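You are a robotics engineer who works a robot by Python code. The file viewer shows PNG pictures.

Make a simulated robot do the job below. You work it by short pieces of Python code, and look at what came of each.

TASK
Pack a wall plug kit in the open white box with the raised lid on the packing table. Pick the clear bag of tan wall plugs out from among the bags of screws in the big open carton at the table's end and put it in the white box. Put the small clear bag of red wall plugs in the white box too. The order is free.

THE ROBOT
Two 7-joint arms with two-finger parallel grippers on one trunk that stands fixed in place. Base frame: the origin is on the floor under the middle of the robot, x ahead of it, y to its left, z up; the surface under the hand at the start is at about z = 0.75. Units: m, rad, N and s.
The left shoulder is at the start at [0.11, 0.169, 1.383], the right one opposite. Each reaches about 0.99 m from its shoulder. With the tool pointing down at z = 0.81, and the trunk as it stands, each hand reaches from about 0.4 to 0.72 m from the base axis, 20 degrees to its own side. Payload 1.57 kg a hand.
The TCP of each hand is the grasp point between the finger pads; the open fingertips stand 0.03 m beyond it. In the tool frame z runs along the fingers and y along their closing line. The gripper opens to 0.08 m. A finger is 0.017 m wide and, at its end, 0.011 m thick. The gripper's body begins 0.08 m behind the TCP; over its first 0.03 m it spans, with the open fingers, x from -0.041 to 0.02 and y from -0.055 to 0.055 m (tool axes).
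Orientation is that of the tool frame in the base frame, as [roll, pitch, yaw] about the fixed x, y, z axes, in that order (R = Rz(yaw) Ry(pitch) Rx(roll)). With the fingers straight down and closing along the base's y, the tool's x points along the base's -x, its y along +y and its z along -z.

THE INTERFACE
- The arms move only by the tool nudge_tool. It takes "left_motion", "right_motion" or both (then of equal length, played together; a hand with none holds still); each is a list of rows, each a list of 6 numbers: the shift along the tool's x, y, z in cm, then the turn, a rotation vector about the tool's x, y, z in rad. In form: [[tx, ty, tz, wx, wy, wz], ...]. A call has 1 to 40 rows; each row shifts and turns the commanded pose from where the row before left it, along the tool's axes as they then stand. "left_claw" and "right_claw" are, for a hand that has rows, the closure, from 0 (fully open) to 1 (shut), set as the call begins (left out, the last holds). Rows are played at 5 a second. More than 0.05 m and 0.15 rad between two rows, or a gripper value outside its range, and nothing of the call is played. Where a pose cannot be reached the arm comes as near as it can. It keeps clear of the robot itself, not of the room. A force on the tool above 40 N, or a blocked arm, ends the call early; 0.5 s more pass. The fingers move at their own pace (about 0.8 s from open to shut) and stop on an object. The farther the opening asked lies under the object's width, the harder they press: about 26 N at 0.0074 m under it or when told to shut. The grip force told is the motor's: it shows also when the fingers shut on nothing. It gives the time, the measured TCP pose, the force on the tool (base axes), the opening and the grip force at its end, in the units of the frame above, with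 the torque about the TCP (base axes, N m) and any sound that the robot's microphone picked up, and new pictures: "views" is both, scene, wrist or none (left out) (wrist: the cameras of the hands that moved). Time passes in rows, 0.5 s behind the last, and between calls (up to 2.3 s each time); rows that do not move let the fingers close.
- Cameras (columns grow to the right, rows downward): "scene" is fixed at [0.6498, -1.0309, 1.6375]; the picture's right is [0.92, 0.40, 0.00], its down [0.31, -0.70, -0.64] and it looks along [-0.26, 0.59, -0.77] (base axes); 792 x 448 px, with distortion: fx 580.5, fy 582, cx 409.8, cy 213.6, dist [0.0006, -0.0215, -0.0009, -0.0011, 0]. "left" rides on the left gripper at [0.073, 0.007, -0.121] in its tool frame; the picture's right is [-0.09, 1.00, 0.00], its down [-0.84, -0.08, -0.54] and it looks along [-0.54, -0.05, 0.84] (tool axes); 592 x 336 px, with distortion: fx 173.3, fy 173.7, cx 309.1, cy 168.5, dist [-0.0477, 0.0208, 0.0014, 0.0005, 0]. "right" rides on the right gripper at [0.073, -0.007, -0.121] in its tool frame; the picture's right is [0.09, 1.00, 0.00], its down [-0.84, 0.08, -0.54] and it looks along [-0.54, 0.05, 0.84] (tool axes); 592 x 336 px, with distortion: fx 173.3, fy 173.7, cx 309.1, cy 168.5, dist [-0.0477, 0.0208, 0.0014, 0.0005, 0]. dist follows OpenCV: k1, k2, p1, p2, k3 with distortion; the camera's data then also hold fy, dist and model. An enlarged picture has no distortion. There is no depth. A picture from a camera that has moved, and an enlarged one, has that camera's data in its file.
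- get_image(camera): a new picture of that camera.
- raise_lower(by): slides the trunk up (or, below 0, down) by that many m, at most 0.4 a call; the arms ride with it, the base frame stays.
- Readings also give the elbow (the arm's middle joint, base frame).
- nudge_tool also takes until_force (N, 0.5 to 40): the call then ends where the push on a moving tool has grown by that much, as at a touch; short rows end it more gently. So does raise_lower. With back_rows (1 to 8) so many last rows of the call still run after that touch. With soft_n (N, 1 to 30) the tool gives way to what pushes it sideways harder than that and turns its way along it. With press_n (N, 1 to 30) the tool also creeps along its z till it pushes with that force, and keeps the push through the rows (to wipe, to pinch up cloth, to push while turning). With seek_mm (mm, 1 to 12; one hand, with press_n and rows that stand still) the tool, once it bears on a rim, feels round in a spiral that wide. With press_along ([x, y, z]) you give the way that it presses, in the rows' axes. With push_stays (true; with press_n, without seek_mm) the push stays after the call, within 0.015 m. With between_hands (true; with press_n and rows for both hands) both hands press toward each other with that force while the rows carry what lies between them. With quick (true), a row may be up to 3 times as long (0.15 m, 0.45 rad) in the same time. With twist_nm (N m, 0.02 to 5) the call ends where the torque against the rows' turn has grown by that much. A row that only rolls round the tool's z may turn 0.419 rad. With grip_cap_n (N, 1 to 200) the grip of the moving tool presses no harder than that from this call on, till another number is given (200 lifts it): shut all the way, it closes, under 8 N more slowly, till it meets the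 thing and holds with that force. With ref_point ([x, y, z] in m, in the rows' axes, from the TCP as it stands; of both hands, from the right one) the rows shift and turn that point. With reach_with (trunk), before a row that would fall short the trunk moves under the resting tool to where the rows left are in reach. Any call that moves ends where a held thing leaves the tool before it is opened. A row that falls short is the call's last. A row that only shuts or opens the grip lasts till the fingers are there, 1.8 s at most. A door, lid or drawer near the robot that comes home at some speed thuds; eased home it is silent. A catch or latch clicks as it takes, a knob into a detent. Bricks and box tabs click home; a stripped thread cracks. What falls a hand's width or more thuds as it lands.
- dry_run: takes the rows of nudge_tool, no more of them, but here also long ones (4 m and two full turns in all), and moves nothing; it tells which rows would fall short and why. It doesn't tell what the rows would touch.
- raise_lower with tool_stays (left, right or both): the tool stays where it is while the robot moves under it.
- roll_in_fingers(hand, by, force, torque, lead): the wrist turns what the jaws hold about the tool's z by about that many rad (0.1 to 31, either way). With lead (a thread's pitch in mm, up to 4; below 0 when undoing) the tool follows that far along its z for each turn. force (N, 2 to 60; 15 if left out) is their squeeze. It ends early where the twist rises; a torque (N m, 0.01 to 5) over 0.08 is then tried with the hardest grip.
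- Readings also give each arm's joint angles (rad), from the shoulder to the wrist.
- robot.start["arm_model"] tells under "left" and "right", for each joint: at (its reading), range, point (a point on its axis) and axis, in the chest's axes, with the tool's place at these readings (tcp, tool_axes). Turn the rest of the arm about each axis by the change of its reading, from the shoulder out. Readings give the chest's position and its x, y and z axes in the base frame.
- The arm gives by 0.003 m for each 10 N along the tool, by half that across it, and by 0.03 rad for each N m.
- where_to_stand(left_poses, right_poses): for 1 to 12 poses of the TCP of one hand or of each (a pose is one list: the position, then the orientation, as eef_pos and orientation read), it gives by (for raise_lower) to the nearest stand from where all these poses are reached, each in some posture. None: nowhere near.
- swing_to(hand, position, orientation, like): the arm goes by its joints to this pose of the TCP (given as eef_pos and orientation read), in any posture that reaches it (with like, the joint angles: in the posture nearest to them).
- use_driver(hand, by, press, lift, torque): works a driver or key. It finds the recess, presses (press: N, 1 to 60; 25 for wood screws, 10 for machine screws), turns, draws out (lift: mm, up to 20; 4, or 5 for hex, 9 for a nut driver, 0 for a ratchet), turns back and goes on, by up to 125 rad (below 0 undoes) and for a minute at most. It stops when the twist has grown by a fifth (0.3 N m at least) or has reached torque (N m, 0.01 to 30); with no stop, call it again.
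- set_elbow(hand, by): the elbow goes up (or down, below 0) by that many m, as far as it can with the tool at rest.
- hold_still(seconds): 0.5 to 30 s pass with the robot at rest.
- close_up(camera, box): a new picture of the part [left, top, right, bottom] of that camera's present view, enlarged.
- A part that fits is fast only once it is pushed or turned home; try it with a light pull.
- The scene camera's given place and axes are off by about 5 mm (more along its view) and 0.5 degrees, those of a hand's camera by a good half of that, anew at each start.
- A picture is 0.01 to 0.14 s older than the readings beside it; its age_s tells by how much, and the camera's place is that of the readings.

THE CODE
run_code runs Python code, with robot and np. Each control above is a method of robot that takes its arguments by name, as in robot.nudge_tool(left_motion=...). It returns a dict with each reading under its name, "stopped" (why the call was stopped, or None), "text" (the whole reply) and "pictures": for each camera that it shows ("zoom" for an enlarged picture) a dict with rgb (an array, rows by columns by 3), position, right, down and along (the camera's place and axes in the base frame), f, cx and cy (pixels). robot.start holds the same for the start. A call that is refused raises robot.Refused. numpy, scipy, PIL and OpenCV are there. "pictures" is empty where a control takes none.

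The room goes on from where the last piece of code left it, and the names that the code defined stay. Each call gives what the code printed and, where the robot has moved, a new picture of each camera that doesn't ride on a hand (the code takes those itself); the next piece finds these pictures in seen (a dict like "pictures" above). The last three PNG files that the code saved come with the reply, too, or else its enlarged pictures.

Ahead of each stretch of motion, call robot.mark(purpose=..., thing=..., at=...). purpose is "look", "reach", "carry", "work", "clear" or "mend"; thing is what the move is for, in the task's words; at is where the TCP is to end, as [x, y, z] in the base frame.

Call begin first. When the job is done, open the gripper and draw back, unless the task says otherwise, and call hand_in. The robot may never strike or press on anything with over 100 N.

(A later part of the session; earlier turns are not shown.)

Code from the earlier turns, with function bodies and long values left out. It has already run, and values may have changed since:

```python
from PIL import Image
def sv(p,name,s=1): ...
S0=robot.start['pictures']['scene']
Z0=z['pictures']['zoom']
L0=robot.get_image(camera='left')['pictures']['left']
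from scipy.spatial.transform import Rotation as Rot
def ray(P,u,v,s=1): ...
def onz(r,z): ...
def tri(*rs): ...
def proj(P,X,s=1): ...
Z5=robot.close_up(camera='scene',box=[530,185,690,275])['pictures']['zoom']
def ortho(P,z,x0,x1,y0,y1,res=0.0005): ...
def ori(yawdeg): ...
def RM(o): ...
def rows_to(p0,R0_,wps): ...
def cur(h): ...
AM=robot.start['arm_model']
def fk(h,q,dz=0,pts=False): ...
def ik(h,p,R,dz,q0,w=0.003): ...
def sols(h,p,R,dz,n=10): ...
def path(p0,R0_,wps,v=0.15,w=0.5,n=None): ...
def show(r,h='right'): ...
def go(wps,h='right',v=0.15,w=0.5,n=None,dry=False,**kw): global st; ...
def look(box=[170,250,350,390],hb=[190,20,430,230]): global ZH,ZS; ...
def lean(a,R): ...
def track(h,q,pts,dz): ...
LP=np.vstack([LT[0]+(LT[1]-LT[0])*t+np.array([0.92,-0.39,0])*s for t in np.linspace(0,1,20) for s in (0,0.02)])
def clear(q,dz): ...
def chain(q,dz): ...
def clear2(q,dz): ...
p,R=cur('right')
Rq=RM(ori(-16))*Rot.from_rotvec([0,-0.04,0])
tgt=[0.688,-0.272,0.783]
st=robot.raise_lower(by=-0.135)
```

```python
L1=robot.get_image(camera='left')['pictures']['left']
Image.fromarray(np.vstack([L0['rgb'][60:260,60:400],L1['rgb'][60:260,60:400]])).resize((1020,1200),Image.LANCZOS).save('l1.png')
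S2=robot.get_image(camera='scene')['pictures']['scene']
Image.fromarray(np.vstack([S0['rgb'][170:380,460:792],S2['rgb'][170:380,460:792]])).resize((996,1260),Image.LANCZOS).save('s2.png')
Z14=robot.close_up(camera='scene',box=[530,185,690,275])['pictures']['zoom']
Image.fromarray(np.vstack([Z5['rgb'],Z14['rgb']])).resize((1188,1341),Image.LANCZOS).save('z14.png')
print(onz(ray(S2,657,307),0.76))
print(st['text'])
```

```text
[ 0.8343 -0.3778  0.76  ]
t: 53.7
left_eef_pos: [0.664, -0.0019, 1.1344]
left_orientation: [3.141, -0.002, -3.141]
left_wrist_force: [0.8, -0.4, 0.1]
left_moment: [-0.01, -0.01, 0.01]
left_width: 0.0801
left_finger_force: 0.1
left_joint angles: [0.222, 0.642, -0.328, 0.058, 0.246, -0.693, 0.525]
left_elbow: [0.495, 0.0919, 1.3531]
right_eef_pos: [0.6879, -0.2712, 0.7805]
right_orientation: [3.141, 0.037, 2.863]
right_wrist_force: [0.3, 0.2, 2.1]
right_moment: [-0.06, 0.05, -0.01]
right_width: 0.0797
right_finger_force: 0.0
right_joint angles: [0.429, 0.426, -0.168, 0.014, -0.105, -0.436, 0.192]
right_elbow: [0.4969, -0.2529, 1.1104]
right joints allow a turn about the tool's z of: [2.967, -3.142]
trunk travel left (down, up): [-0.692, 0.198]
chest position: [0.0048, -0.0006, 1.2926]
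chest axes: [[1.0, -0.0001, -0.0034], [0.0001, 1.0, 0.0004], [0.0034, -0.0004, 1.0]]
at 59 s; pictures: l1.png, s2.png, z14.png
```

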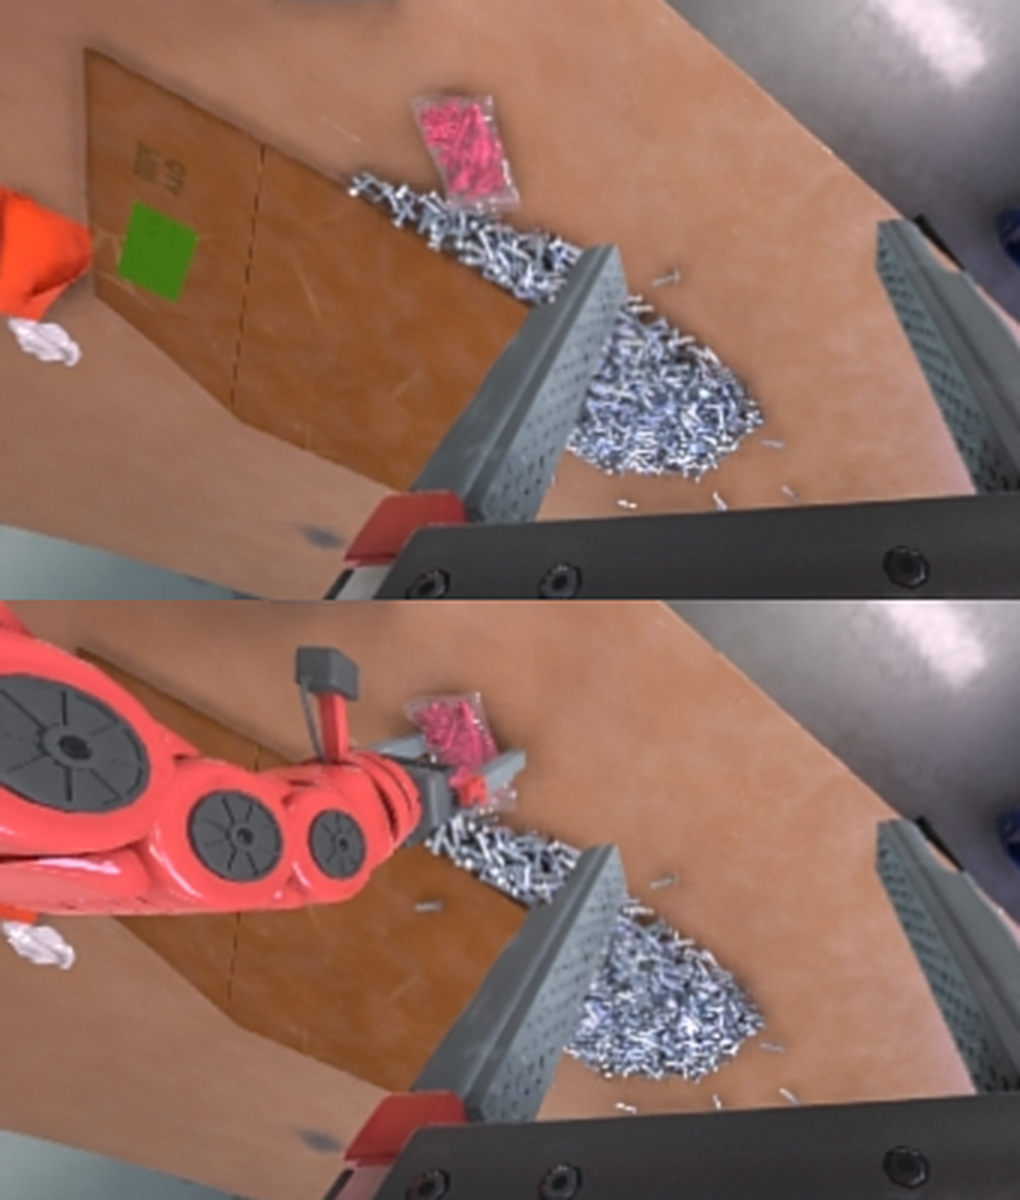

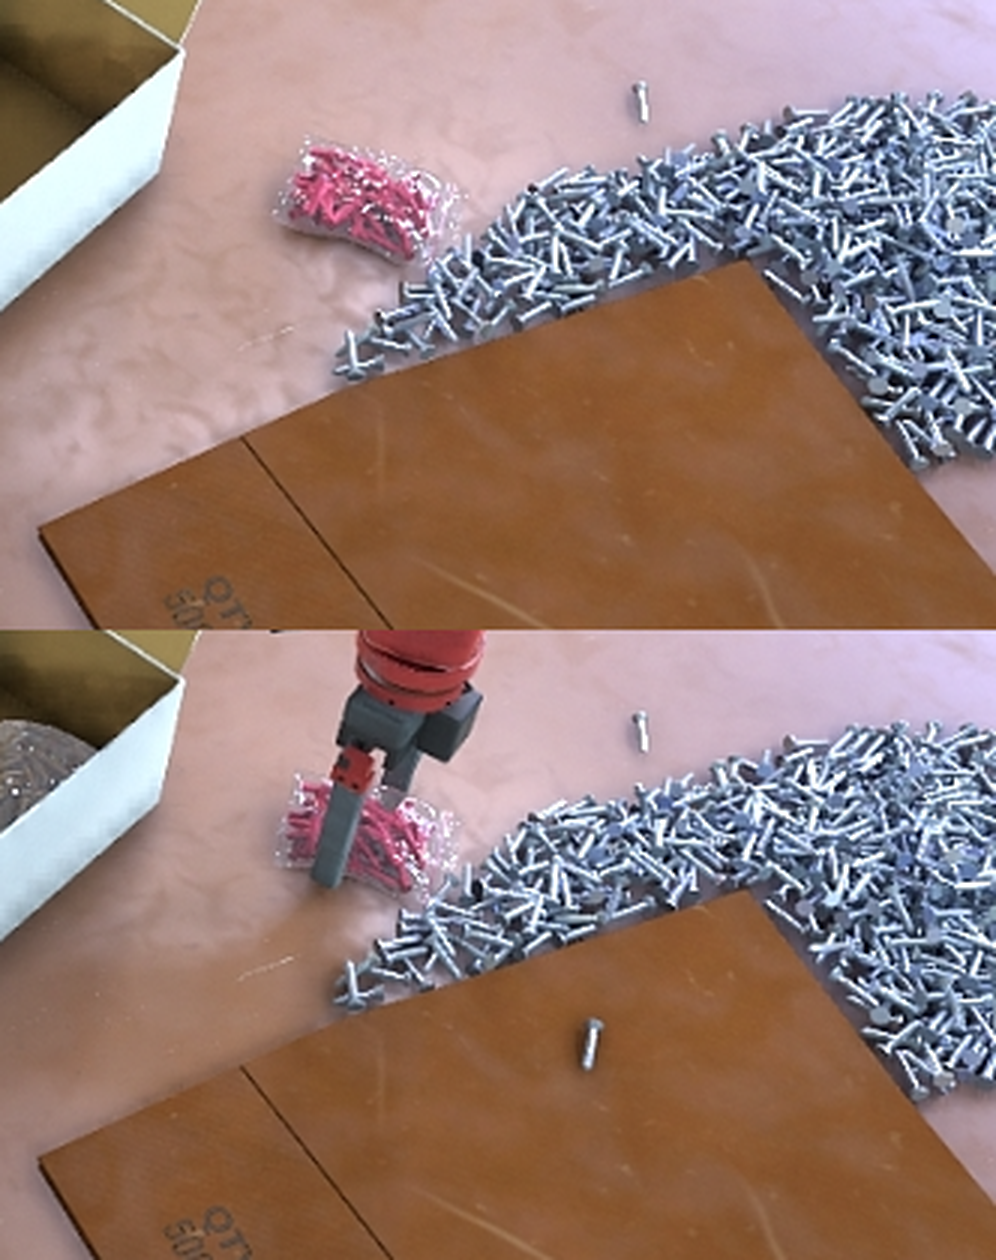

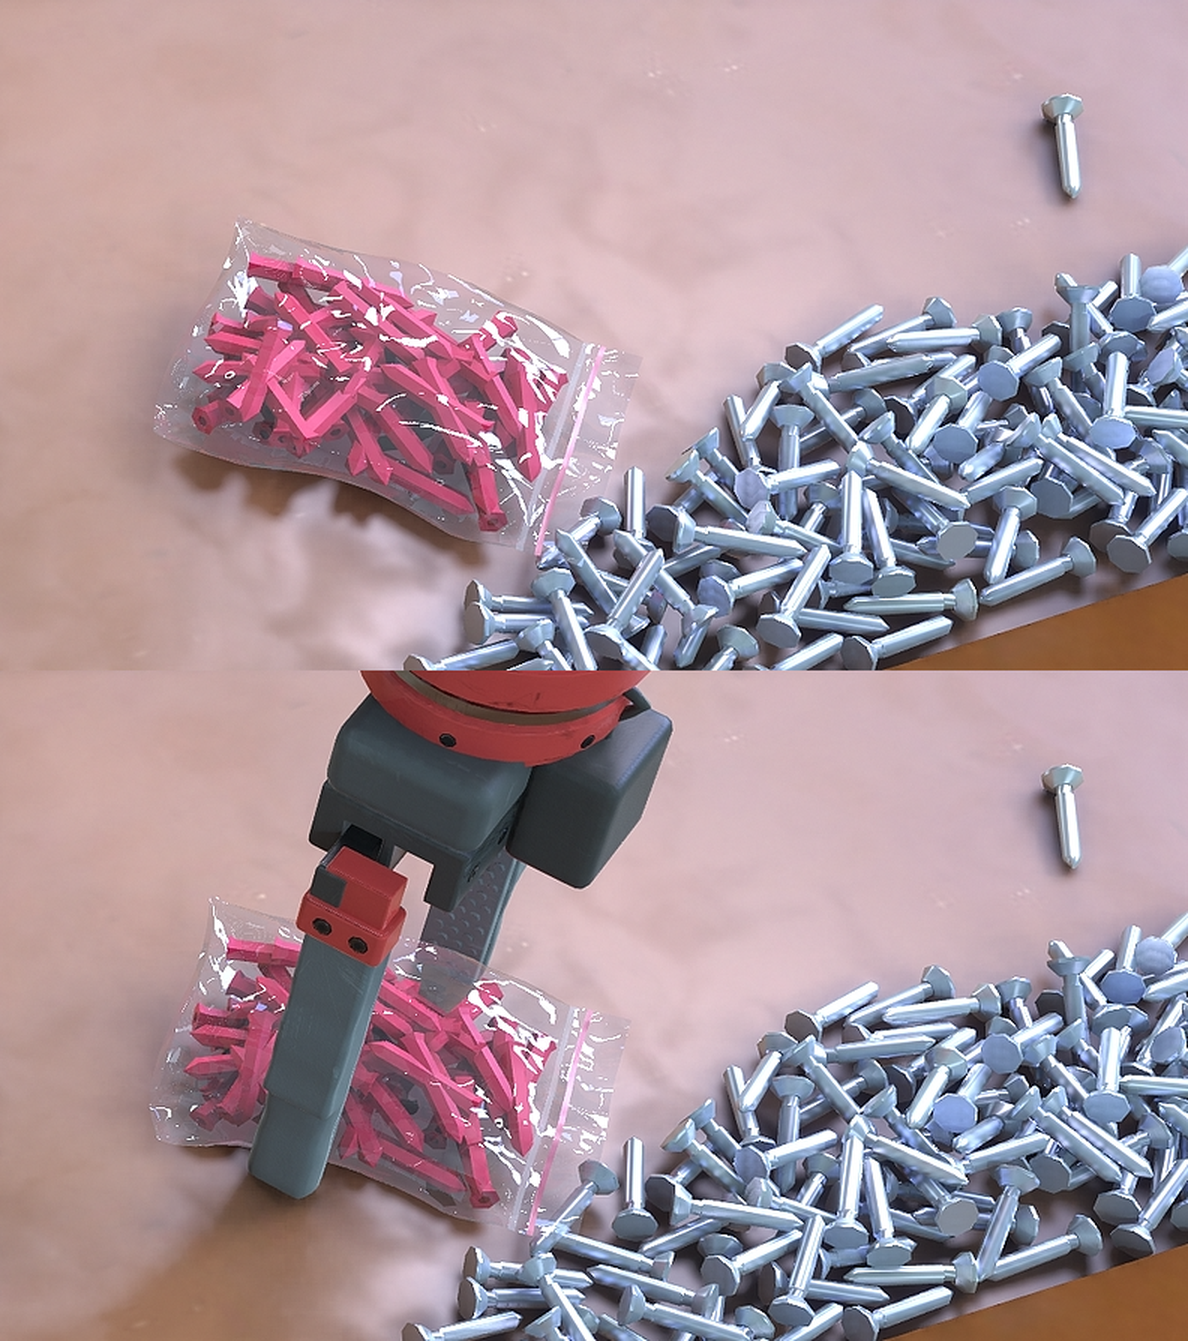

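```python
tgt=[0.686,-0.2715,0.7825]
robot.mark(purpose='reach',thing='small clear bag of red wall plugs',at=tgt)
Rq=RM(ori(-4))*Rot.from_rotvec([0,-0.01,0])
rows=rows_to(*cur('right'),path(*cur('right'),[(tgt,Rq)],n=3))+[[0.0]*6]*4
d=robot.dry_run(right_motion=rows)['text'];print(d)
if 'short' not in d:
    st=robot.nudge_tool(right_motion=rows,right_claw=1.0,grip_cap_n=18);show(st)
    look(box=[480,130,740,330],hb=[190,20,430,230])
```

```text
every row is in reach
stopped None t 63.6
  right_eef_pos [0.6878, -0.2732, 0.7839]
  right_orientation [3.138, 0.013, 3.075]
  right_wrist_force [0.6, -0.2, -0.3]
  right_mean force [0.14, -0.04, 0.8]
  right_moment [-0.05, 0.02, 0.0]
  right_width 0.0058
  right_finger_force 16.6
  right_joint angles [0.314, 0.428, -0.089, 0.017, -0.047, -0.449, -0.068]
  right_elbow [0.5014, -0.2493, 1.1118]
  right joints allow a turn about the tool's z of [3.142, -2.793]
  trunk travel left (down, up) [-0.692, 0.198]
at 65 s; pictures: scene, zh.png, zs.png
```

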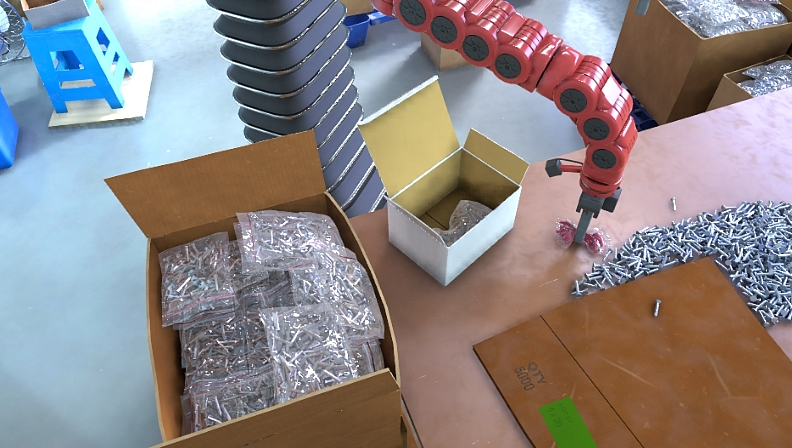

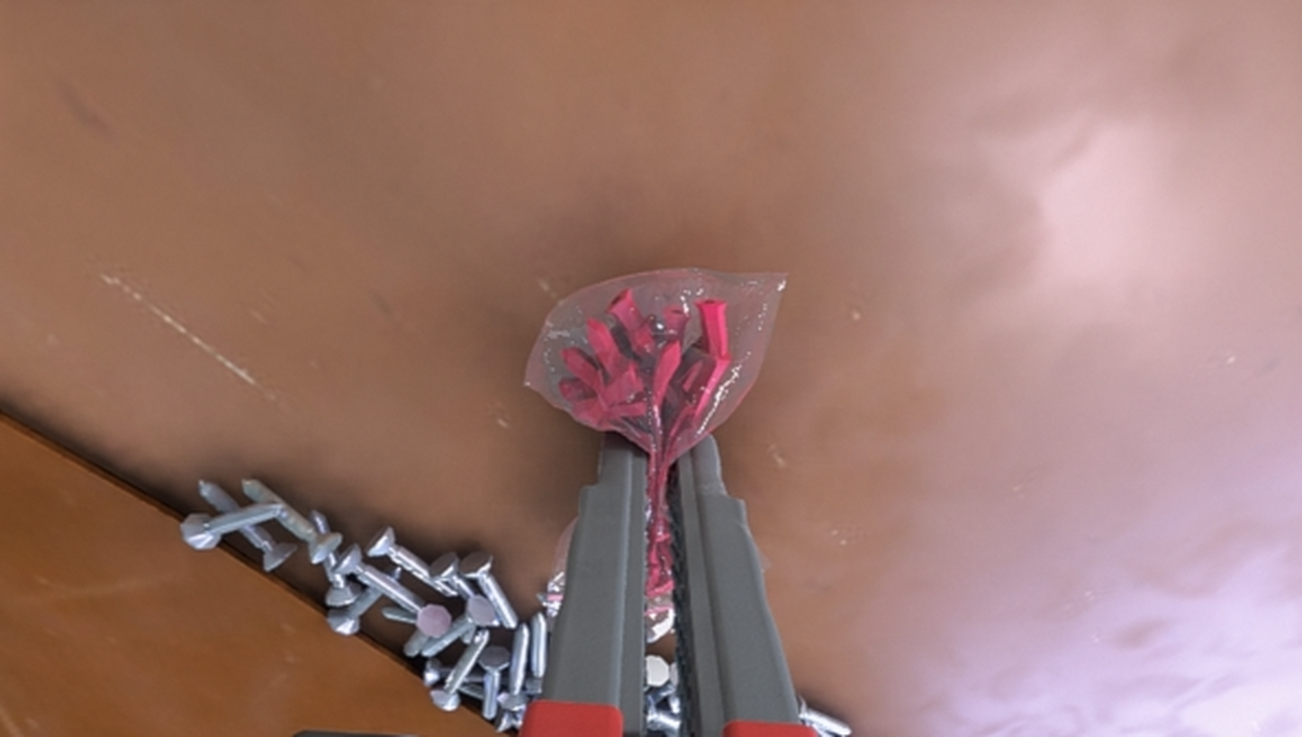

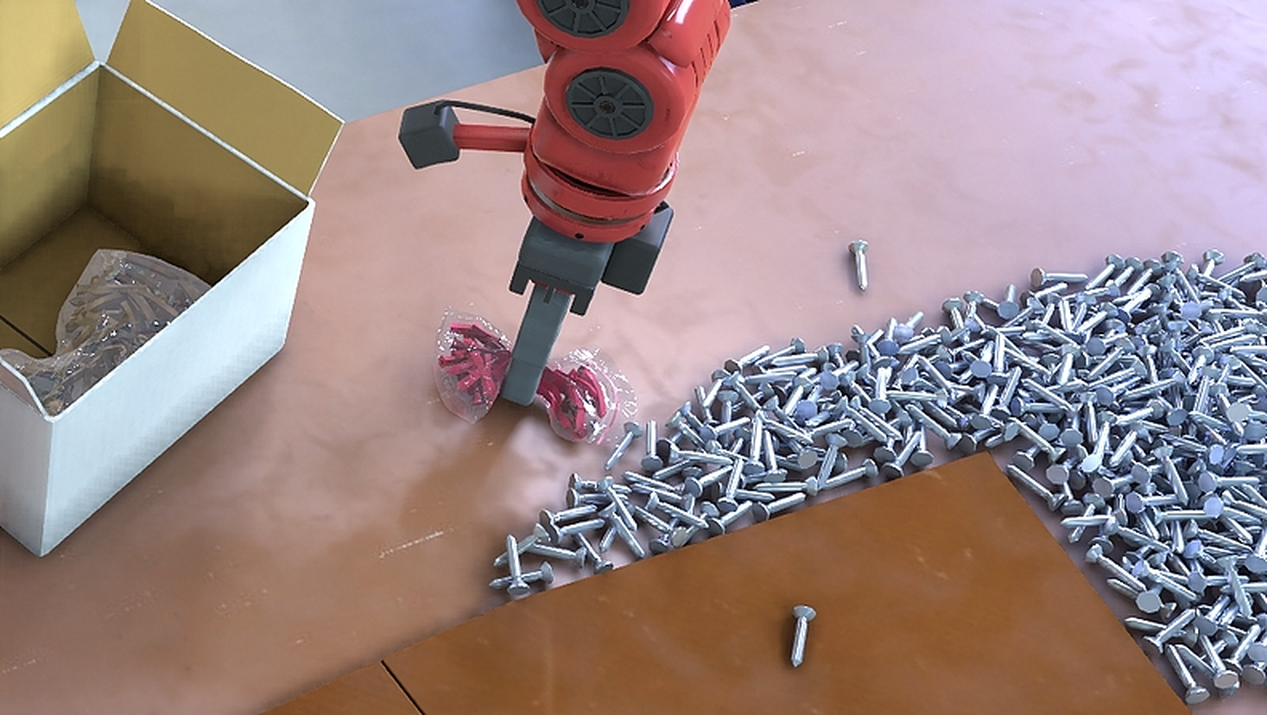

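```python
tgt=[0.446,-0.36,0.94]
robot.mark(purpose='carry',thing='small clear bag of red wall plugs',at=tgt)
st=robot.raise_lower(by=0.19);show(st)
look(box=[480,60,740,330],hb=[190,20,430,230]);sv(ZS,'lift.png',1.6)
r=None
if not st['stopped'] and st['right_width']>0.003:
    r=go([([0.58,-0.335,0.98],RM(ori(30))),([0.48,-0.36,0.965],RM(ori(60))),(tgt,RM(ori(68)))],v=0.14,w=0.6)
if r:
    print(clear2(st['right_joint angles'],0.185))
    look(box=[320,0,560,300],hb=[130,0,490,280])
```

```text
stopped None t 68.1
  right_eef_pos [0.688, -0.2721, 0.9716]
  right_orientation [3.14, 0.013, 3.076]
  right_wrist_force [-0.2, 0.3, -0.5]
  right_moment [0.0, 0.0, 0.02]
  right_width 0.0057
  right_finger_force 16.6
  right_joint angles [0.3, 0.433, -0.08, 0.007, -0.042, -0.44, -0.072]
  right_elbow [0.5014, -0.2488, 1.3051]
  trunk travel left (down, up) [-0.882, 0.008]
13 rows: right hand would fall short: row 9, 10, 11, 12 (row 9: joint 2, 3, 4 at its end (1 is at the shoulder); short by 0.018 m and 0.087 rad; another posture of the arm reaches the last pose; with reach_with the robot looks for a place from which the rows are in reach)
at 71 s; pictures: scene, zh.png, zs.png, lift.png
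```

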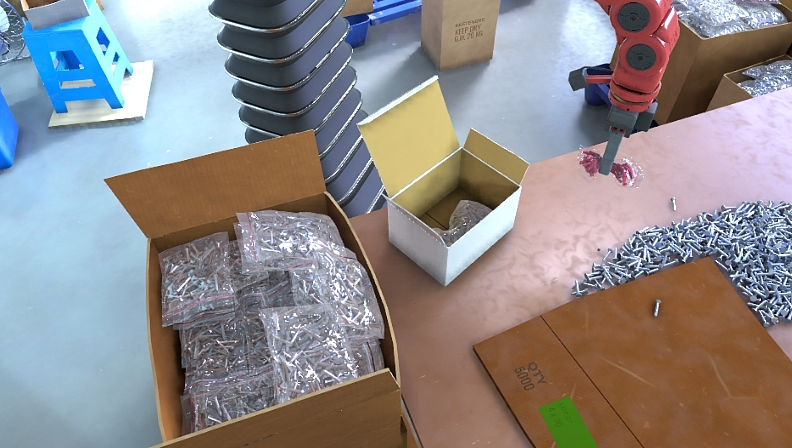

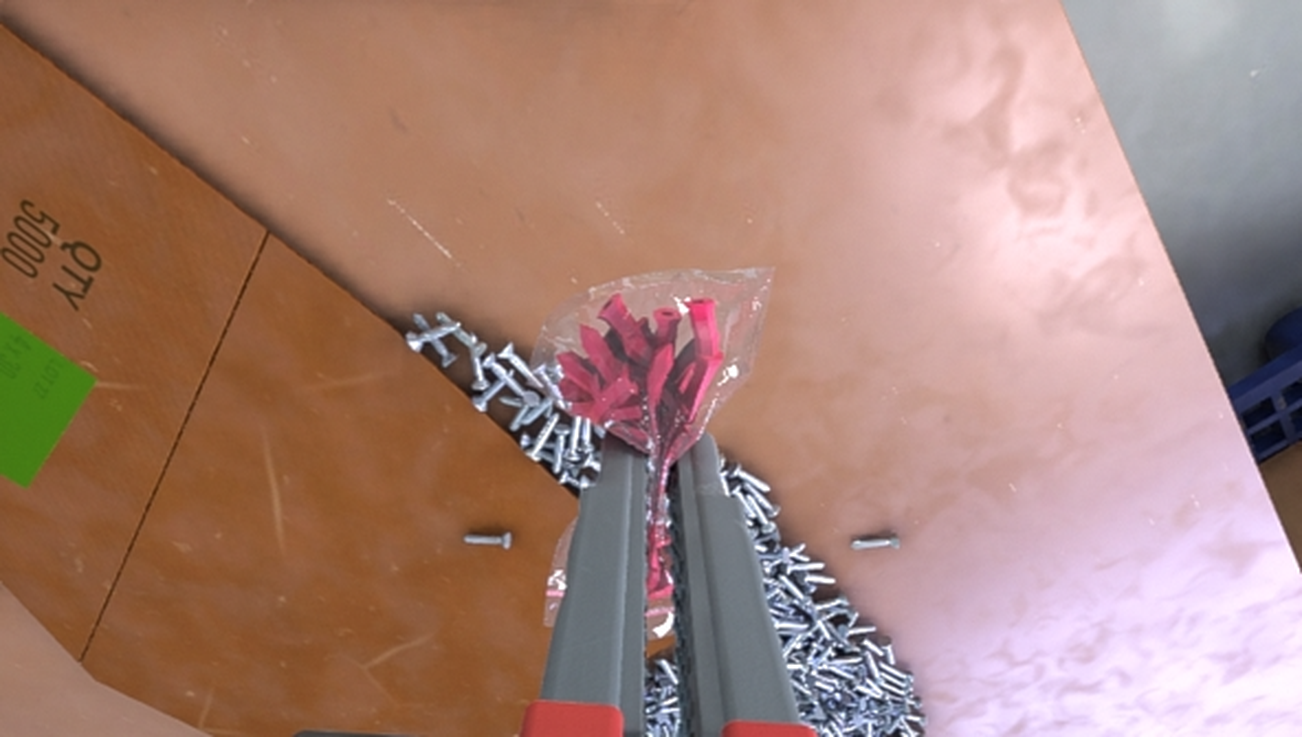

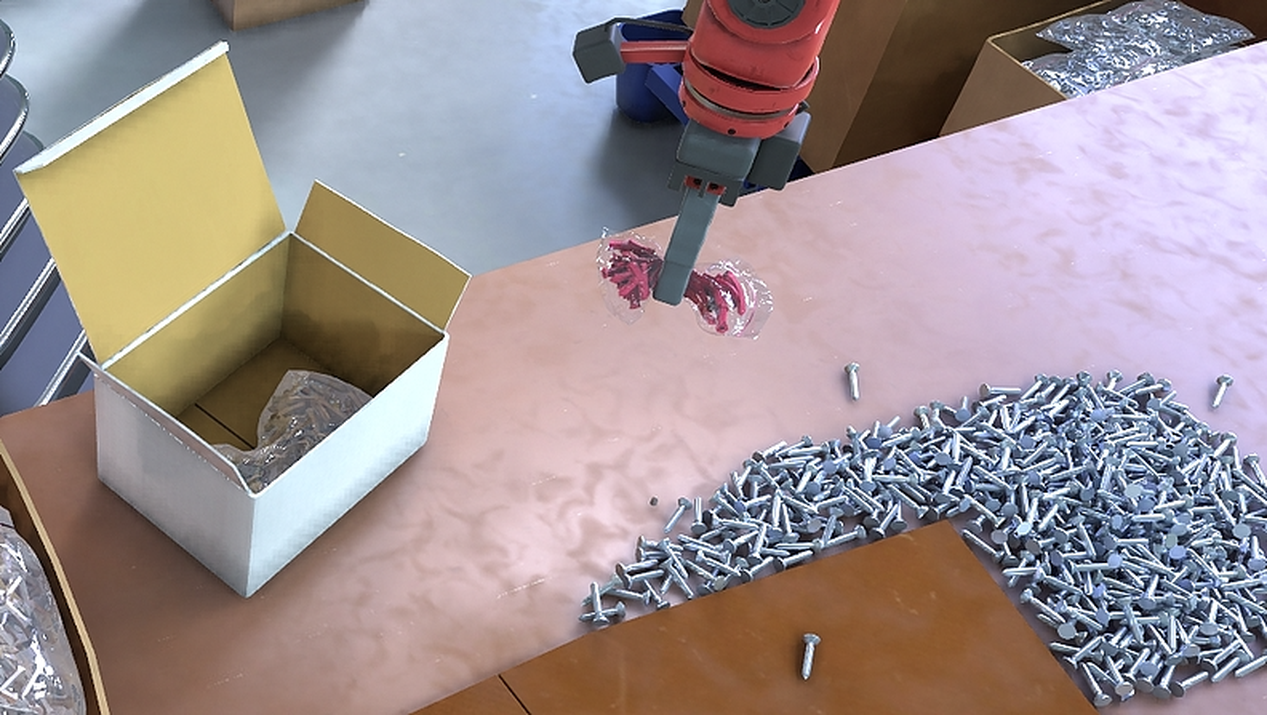

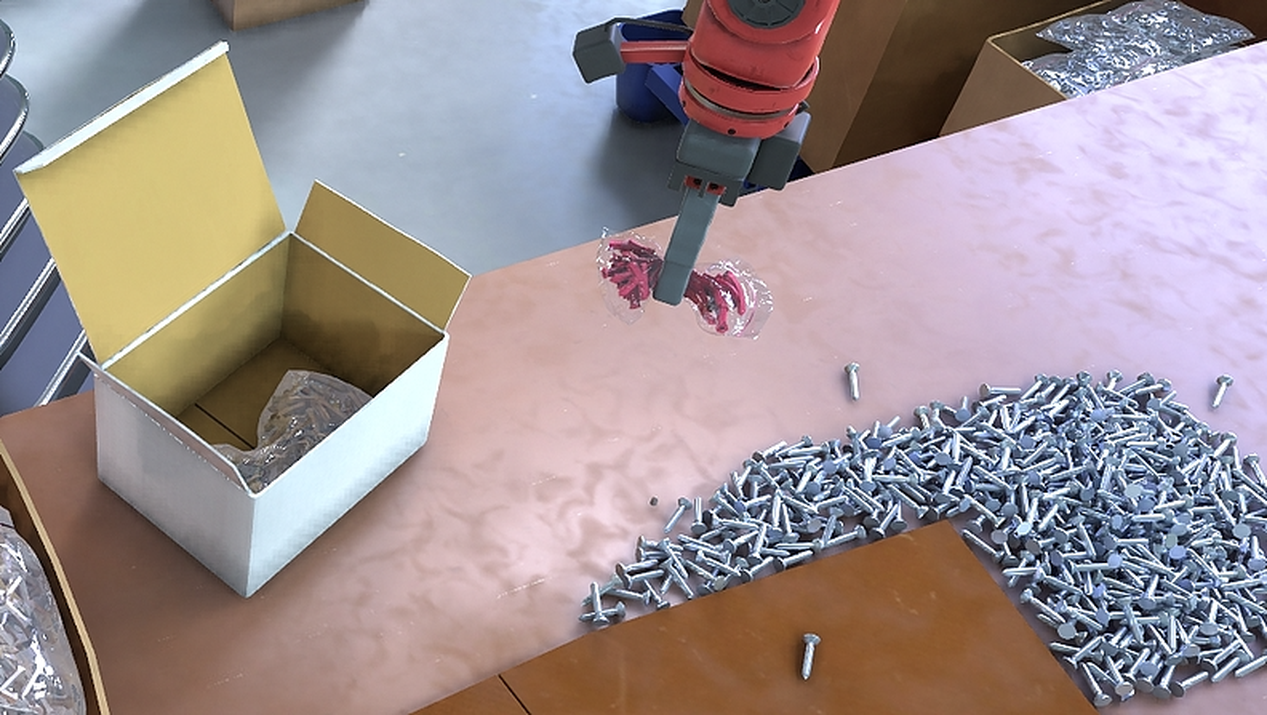

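```python
def out(a,R): # fingers lean away from the shoulder by a
    return Rot.from_rotvec(np.array([-0.37,-0.93,0])*a)*R
R68=RM(ori(68))
cands={
'low':[([0.58,-0.35,0.955],RM(ori(30))),([0.48,-0.365,0.935],RM(ori(60))),([0.448,-0.362,0.90],R68)],
'lean':[([0.58,-0.345,0.965],out(0.1,RM(ori(30)))),([0.48,-0.365,0.95],out(0.1,RM(ori(60)))),([0.448,-0.362,0.91],R68)],
'leanin':[([0.58,-0.345,0.965],out(-0.1,RM(ori(30)))),([0.48,-0.365,0.95],out(-0.12,RM(ori(60)))),([0.446,-0.362,0.91],out(-0.1,R68))],
'high':[([0.66,-0.32,1.01],RM(ori(10))),([0.49,-0.365,0.97],RM(ori(60))),([0.448,-0.362,0.92],R68)],
}
for k,w_ in cands.items():
    print(k);go(w_,v=0.13,dry=True);go(w_+[([0.444,-0.36,0.825],w_[-1][1])],v=0.13,dry=True)
```

```text
low
16 rows: right hand would fall short: row 12, 13, 14 (row 12: joint 3, 4 at its end (1 is at the shoulder); short by 0.007 m and 0.035 rad; another posture of the arm reaches the last pose; with reach_with the robot looks for a place from which the rows are in reach)
20 rows: right hand would fall short: row 13, 14, 15 (row 13: joint 3, 4 at its end (1 is at the shoulder); short by 0.015 m and 0.07 rad; another posture of the arm reaches the last pose; with reach_with the robot looks for a place from which the rows are in reach)
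lean
16 rows: right hand would fall short: row 10, 11, 12, 13 (row 10: joint 2, 3, 4 at its end (1 is at the shoulder); short by 0.019 m and 0.087 rad; another posture of the arm reaches the last pose; with reach_with the robot looks for a place from which the rows are in reach)
20 rows: right hand would fall short: row 10, 11, 12, 13 (row 10: joint 2, 3, 4 at its end (1 is at the shoulder); short by 0.014 m and 0.07 rad; another posture of the arm reaches the last pose; with reach_with the robot looks for a place from which the rows are in reach)
leanin
16 rows: right hand would fall short: row 15 (row 15: joint 3, 4 at its end (1 is at the shoulder); short by 0.019 m and 0.052 rad; another posture of the arm reaches the last pose; with reach_with the robot looks for a place from which the rows are in reach)
20 rows: right hand would fall short: row 15 (row 15: joint 3, 4 at its end (1 is at the shoulder); short by 0.028 m and 0.07 rad; another posture of the arm reaches the last pose; with reach_with the robot looks for a place from which the rows are in reach)
high
17 rows: right hand would fall short: row 12, 13, 14, 15, 17 (row 12: joint 2, 3, 4 at its end (1 is at the shoulder); short by 0.021 m and 0.087 rad; another posture of the arm reaches the last pose; with reach_with the robot looks for a place from which the rows are in reach)
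21 rows: right hand would fall short: row 12, 13, 14, 15 (row 12: joint 2, 3, 4 at its end (1 is at the shoulder); short by 0.021 m and 0.087 rad; another posture of the arm reaches the last pose; with reach_with the robot looks for a place from which the rows are in reach)
at 75 s; pictures: scene
```

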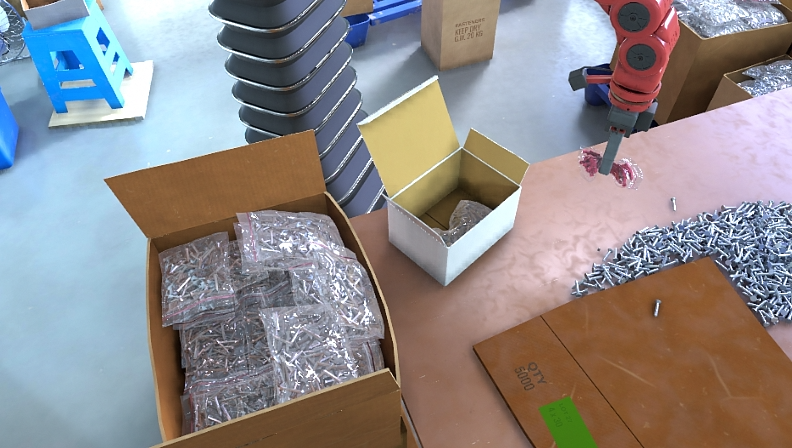

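```python
r=None
for a in (0.17,0.22,0.28):
    w_=[([0.58,-0.35,0.965],out(-0.1,RM(ori(30)))),([0.485,-0.372,0.95],out(-a,RM(ori(60)))),([0.452,-0.367,0.905],out(-a,R68))]
    fin=([0.44,-0.36,0.825],out(-0.1,R68))
    d1=robot.dry_run(right_motion=rows_to(*cur('right'),path(*cur('right'),w_+[fin],0.13)))['text'];print(a,d1)
    if 'short' not in d1:
        robot.mark(purpose='carry',thing='small clear bag of red wall plugs',at=fin[0])
        r=go(w_,v=0.13)
        if r: break
if r:
    print(clear2(st['right_joint angles'],0.185))
    look(box=[320,0,560,300],hb=[130,0,490,280])
```

```text
0.17 every row is in reach
17 rows: every row is in reach
stopped None t 82.7
  right_eef_pos [0.45, -0.3685, 0.9068]
  right_orientation [2.97, 0.001, -1.954]
  right_wrist_force [-0.5, 0.6, 0.0]
  right_moment [0.04, 0.01, 0.01]
  right_width 0.0056
  right_finger_force 15.2
  right_joint angles [1.286, 0.531, -0.572, -0.25, 0.086, -0.248, -1.396]
  right_elbow [0.3969, -0.3671, 1.3272]
  right joints allow a turn about the tool's z of [4.363, -1.571]
  trunk travel left (down, up) [-0.882, 0.008]
(np.float64(0.129), array([ 0.4606, -0.3751,  0.9843]))
at 84 s; pictures: scene, zh.png, zs.png
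```

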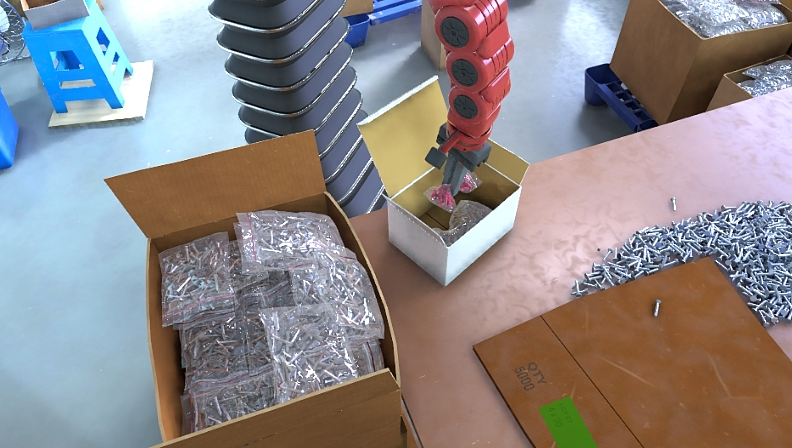

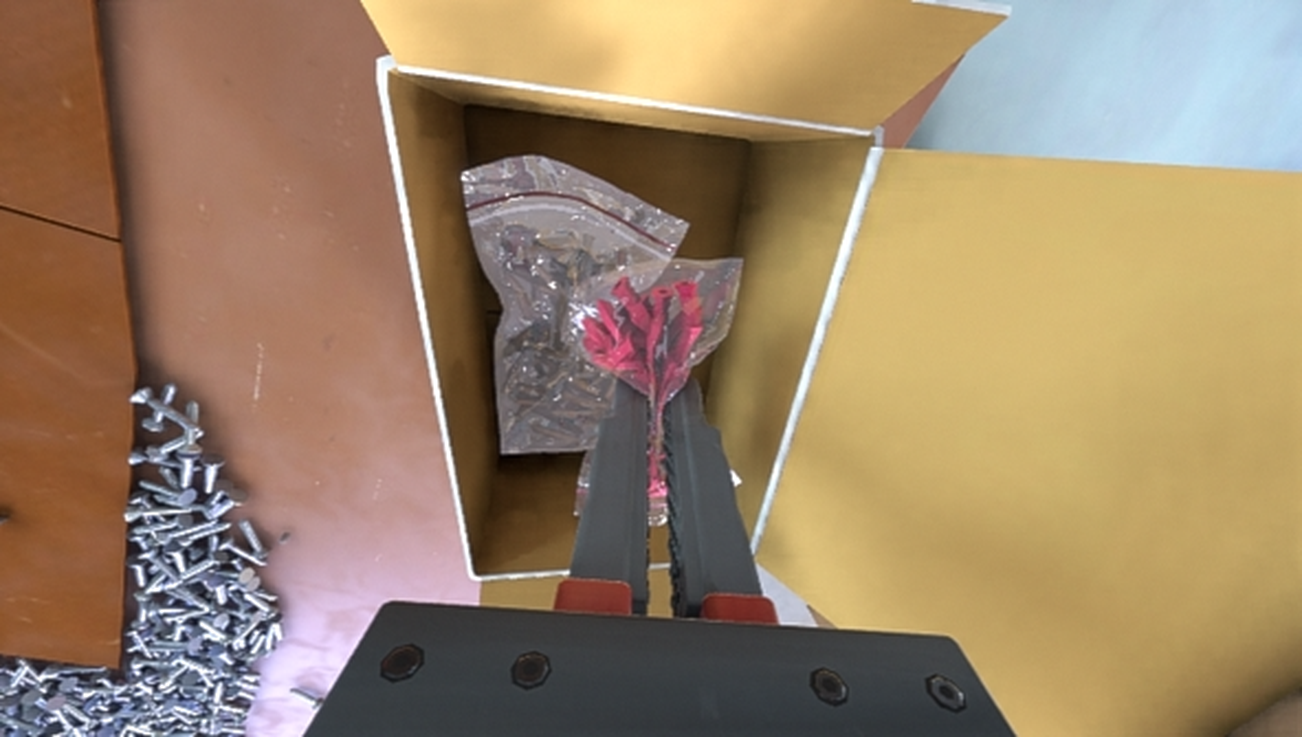

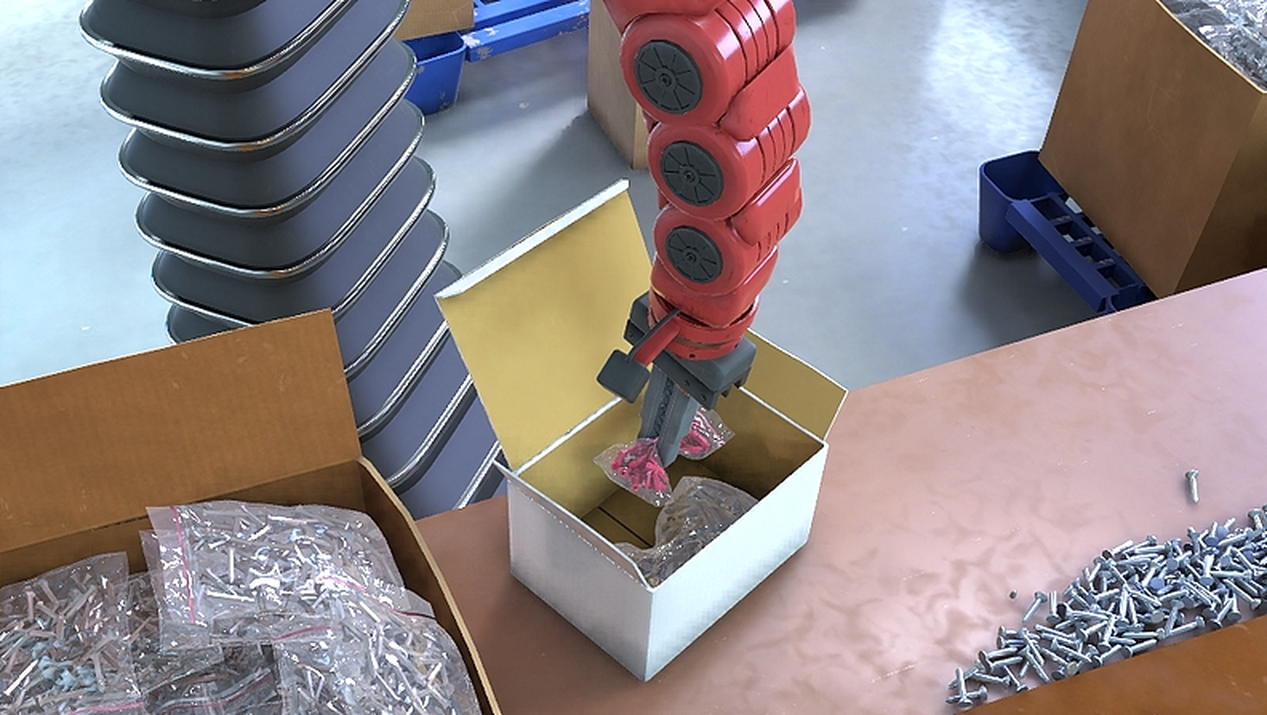

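```python
tgt=[0.437,-0.357,0.818]
robot.mark(purpose='carry',thing='small clear bag of red wall plugs',at=tgt)
r=go([(tgt,out(-0.14,R68))],v=0.07)
if r and not r['stopped']:
    away=[([0.453,-0.365,0.91],out(-0.19,R68)),([0.48,-0.375,0.965],out(-0.2,R68)),([0.56,-0.42,1.03],out(-0.1,R68))]
    d=robot.dry_run(right_motion=rows_to(*cur('right'),path(*cur('right'),away,0.11)))['text'];print(d)
    look(box=[320,0,560,300],hb=[130,0,490,280]);sv(ZH,'before.png',2)
    if 'short' not in d:
        robot.mark(purpose='clear',thing='small clear bag of red wall plugs',at=away[-1][0])
        st=robot.nudge_tool(right_motion=[[0]*6],right_claw=0.38);show(st)
        r=go(away,v=0.11)
        look(box=[340,100,560,300],hb=[130,0,490,280])
```

```text
8 rows: every row is in reach
stopped None t 86.7
  right_eef_pos [0.4359, -0.3552, 0.8199]
  right_orientation [2.998, -0.002, -1.954]
  right_wrist_force [0.3, 0.0, 0.2]
  right_moment [-0.04, -0.02, -0.03]
  right_width 0.0056
  right_finger_force 15.2
  right_joint angles [1.236, 0.407, -0.426, -0.202, -0.417, -0.237, -1.239]
  right_elbow [0.3752, -0.3691, 1.2399]
  right joints allow a turn about the tool's z of [5.061, -1.745]
  trunk travel left (down, up) [-0.882, 0.008]
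every row is in reach
stopped None t 89.2
  right_eef_pos [0.4355, -0.355, 0.8195]
  right_orientation [2.999, -0.006, -1.955]
  right_wrist_force [-0.7, -0.1, 0.3]
  right_mean force [-0.08, -0.12, -0.22]
  right_moment [-0.04, 0.02, 0.01]
  right_width 0.0494
  right_finger_force 0.1
  right_joint angles [1.23, 0.407, -0.424, -0.204, -0.421, -0.236, -1.232]
  right_elbow [0.3743, -0.37, 1.2432]
  right joints allow a turn about the tool's z of [5.061, -1.745]
  trunk travel left (down, up) [-0.882, 0.008]
15 rows: every row is in reach
stopped None t 93.1
  right_eef_pos [0.56, -0.4211, 1.0305]
  right_orientation [3.046, 0.005, -1.953]
  right_wrist_force [-0.3, 0.8, -0.1]
  right_moment [-0.02, 0.02, -0.03]
  right_width 0.0494
  right_finger_force 0.0
  right_joint angles [1.203, 0.565, -0.497, -0.131, 0.133, -0.405, -1.461]
  right_elbow [0.425, -0.3893, 1.3949]
  right joints allow a turn about the tool's z of [4.712, -1.571]
  trunk travel left (down, up) [-0.882, 0.008]
at 94 s; pictures: scene, before.png, zh.png, zs.png
```

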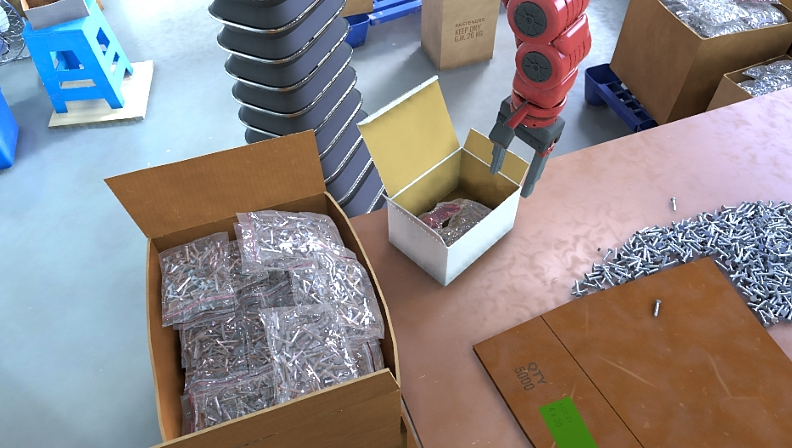

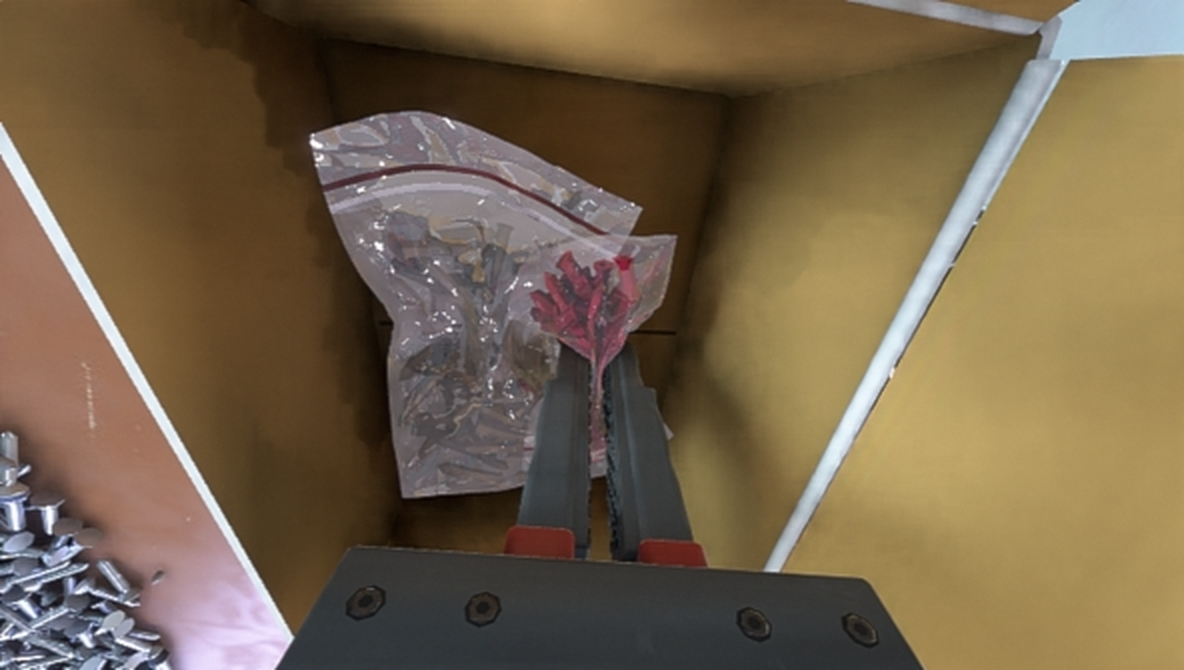

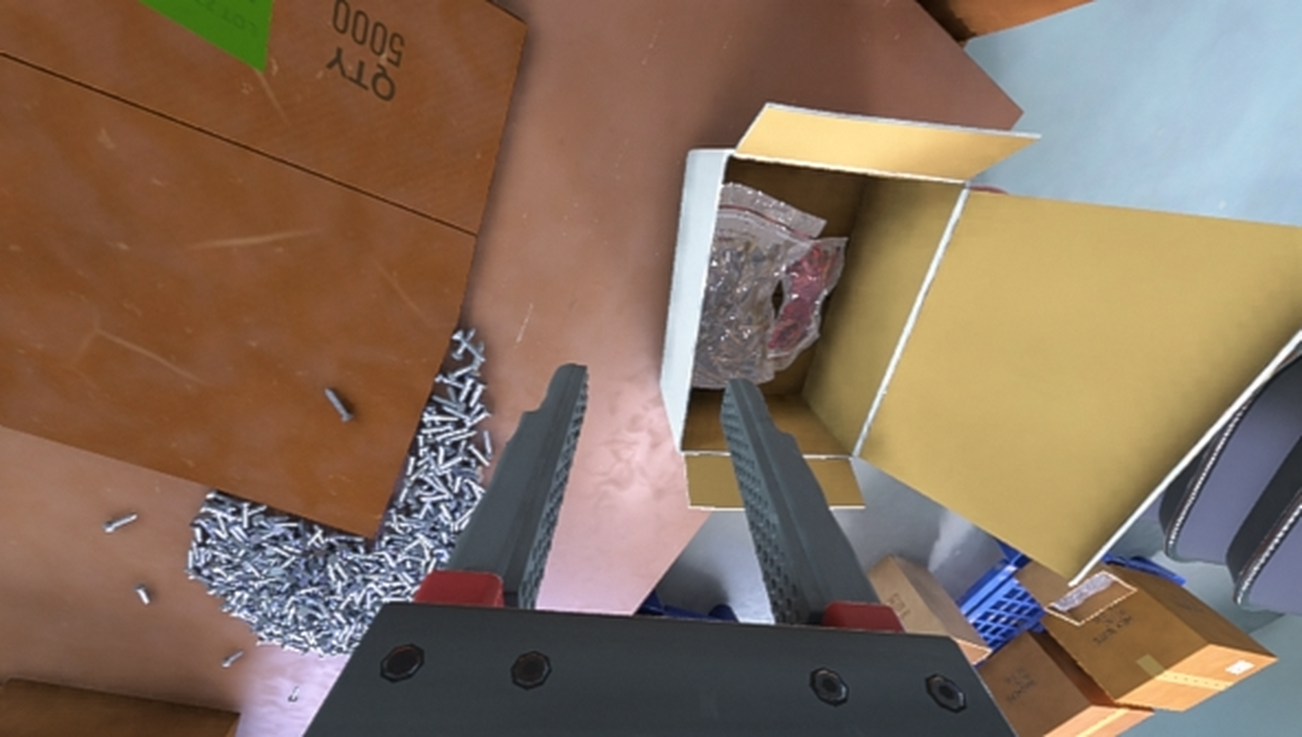

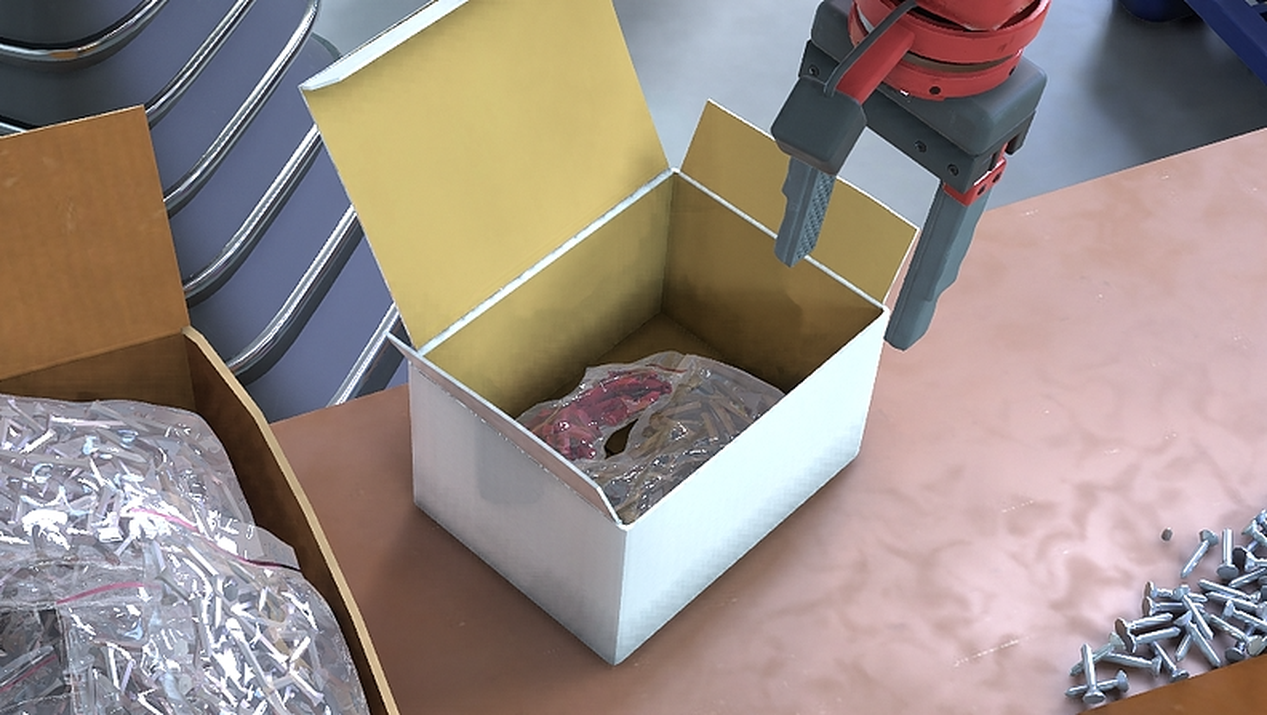

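```python
Zc=robot.close_up(camera='scene',box=[140,190,410,448])['pictures']['zoom']
Image.fromarray(np.hstack([Z0['rgb'][:,150:640],Zc['rgb'][:,150:640]])).resize((1470,670),Image.LANCZOS).save('cmp.png')
Zd=robot.close_up(camera='scene',box=[560,220,700,330])['pictures']['zoom'];sv(Zd,'zd.png',1.5)
s=onz(ray(S2,657,307),0.76);a=onz(ray(S2,575,299),0.757);b=onz(ray(S2,709,257),0.757)
print(s,'from heap edge',np.linalg.norm(np.cross(b-a,s-a))/np.linalg.norm(b-a))
for ln in (0,0.3,0.6):
    o=(RM(ori(-10))*Rot.from_rotvec([0,-ln,0]))
    print(ln,robot.where_to_stand(right_poses=[[float(x) for x in list(s-o.apply([0,0,0.028]))+list(o.as_euler('xyz'))]])['text'])
```

```text
[ 0.8343 -0.3778  0.76  ] from heap edge 0.06197452653333283
0 by: None
0.3 by: None
0.6 by: -0.6
at 99 s; pictures: scene, cmp.png, zd.png
```

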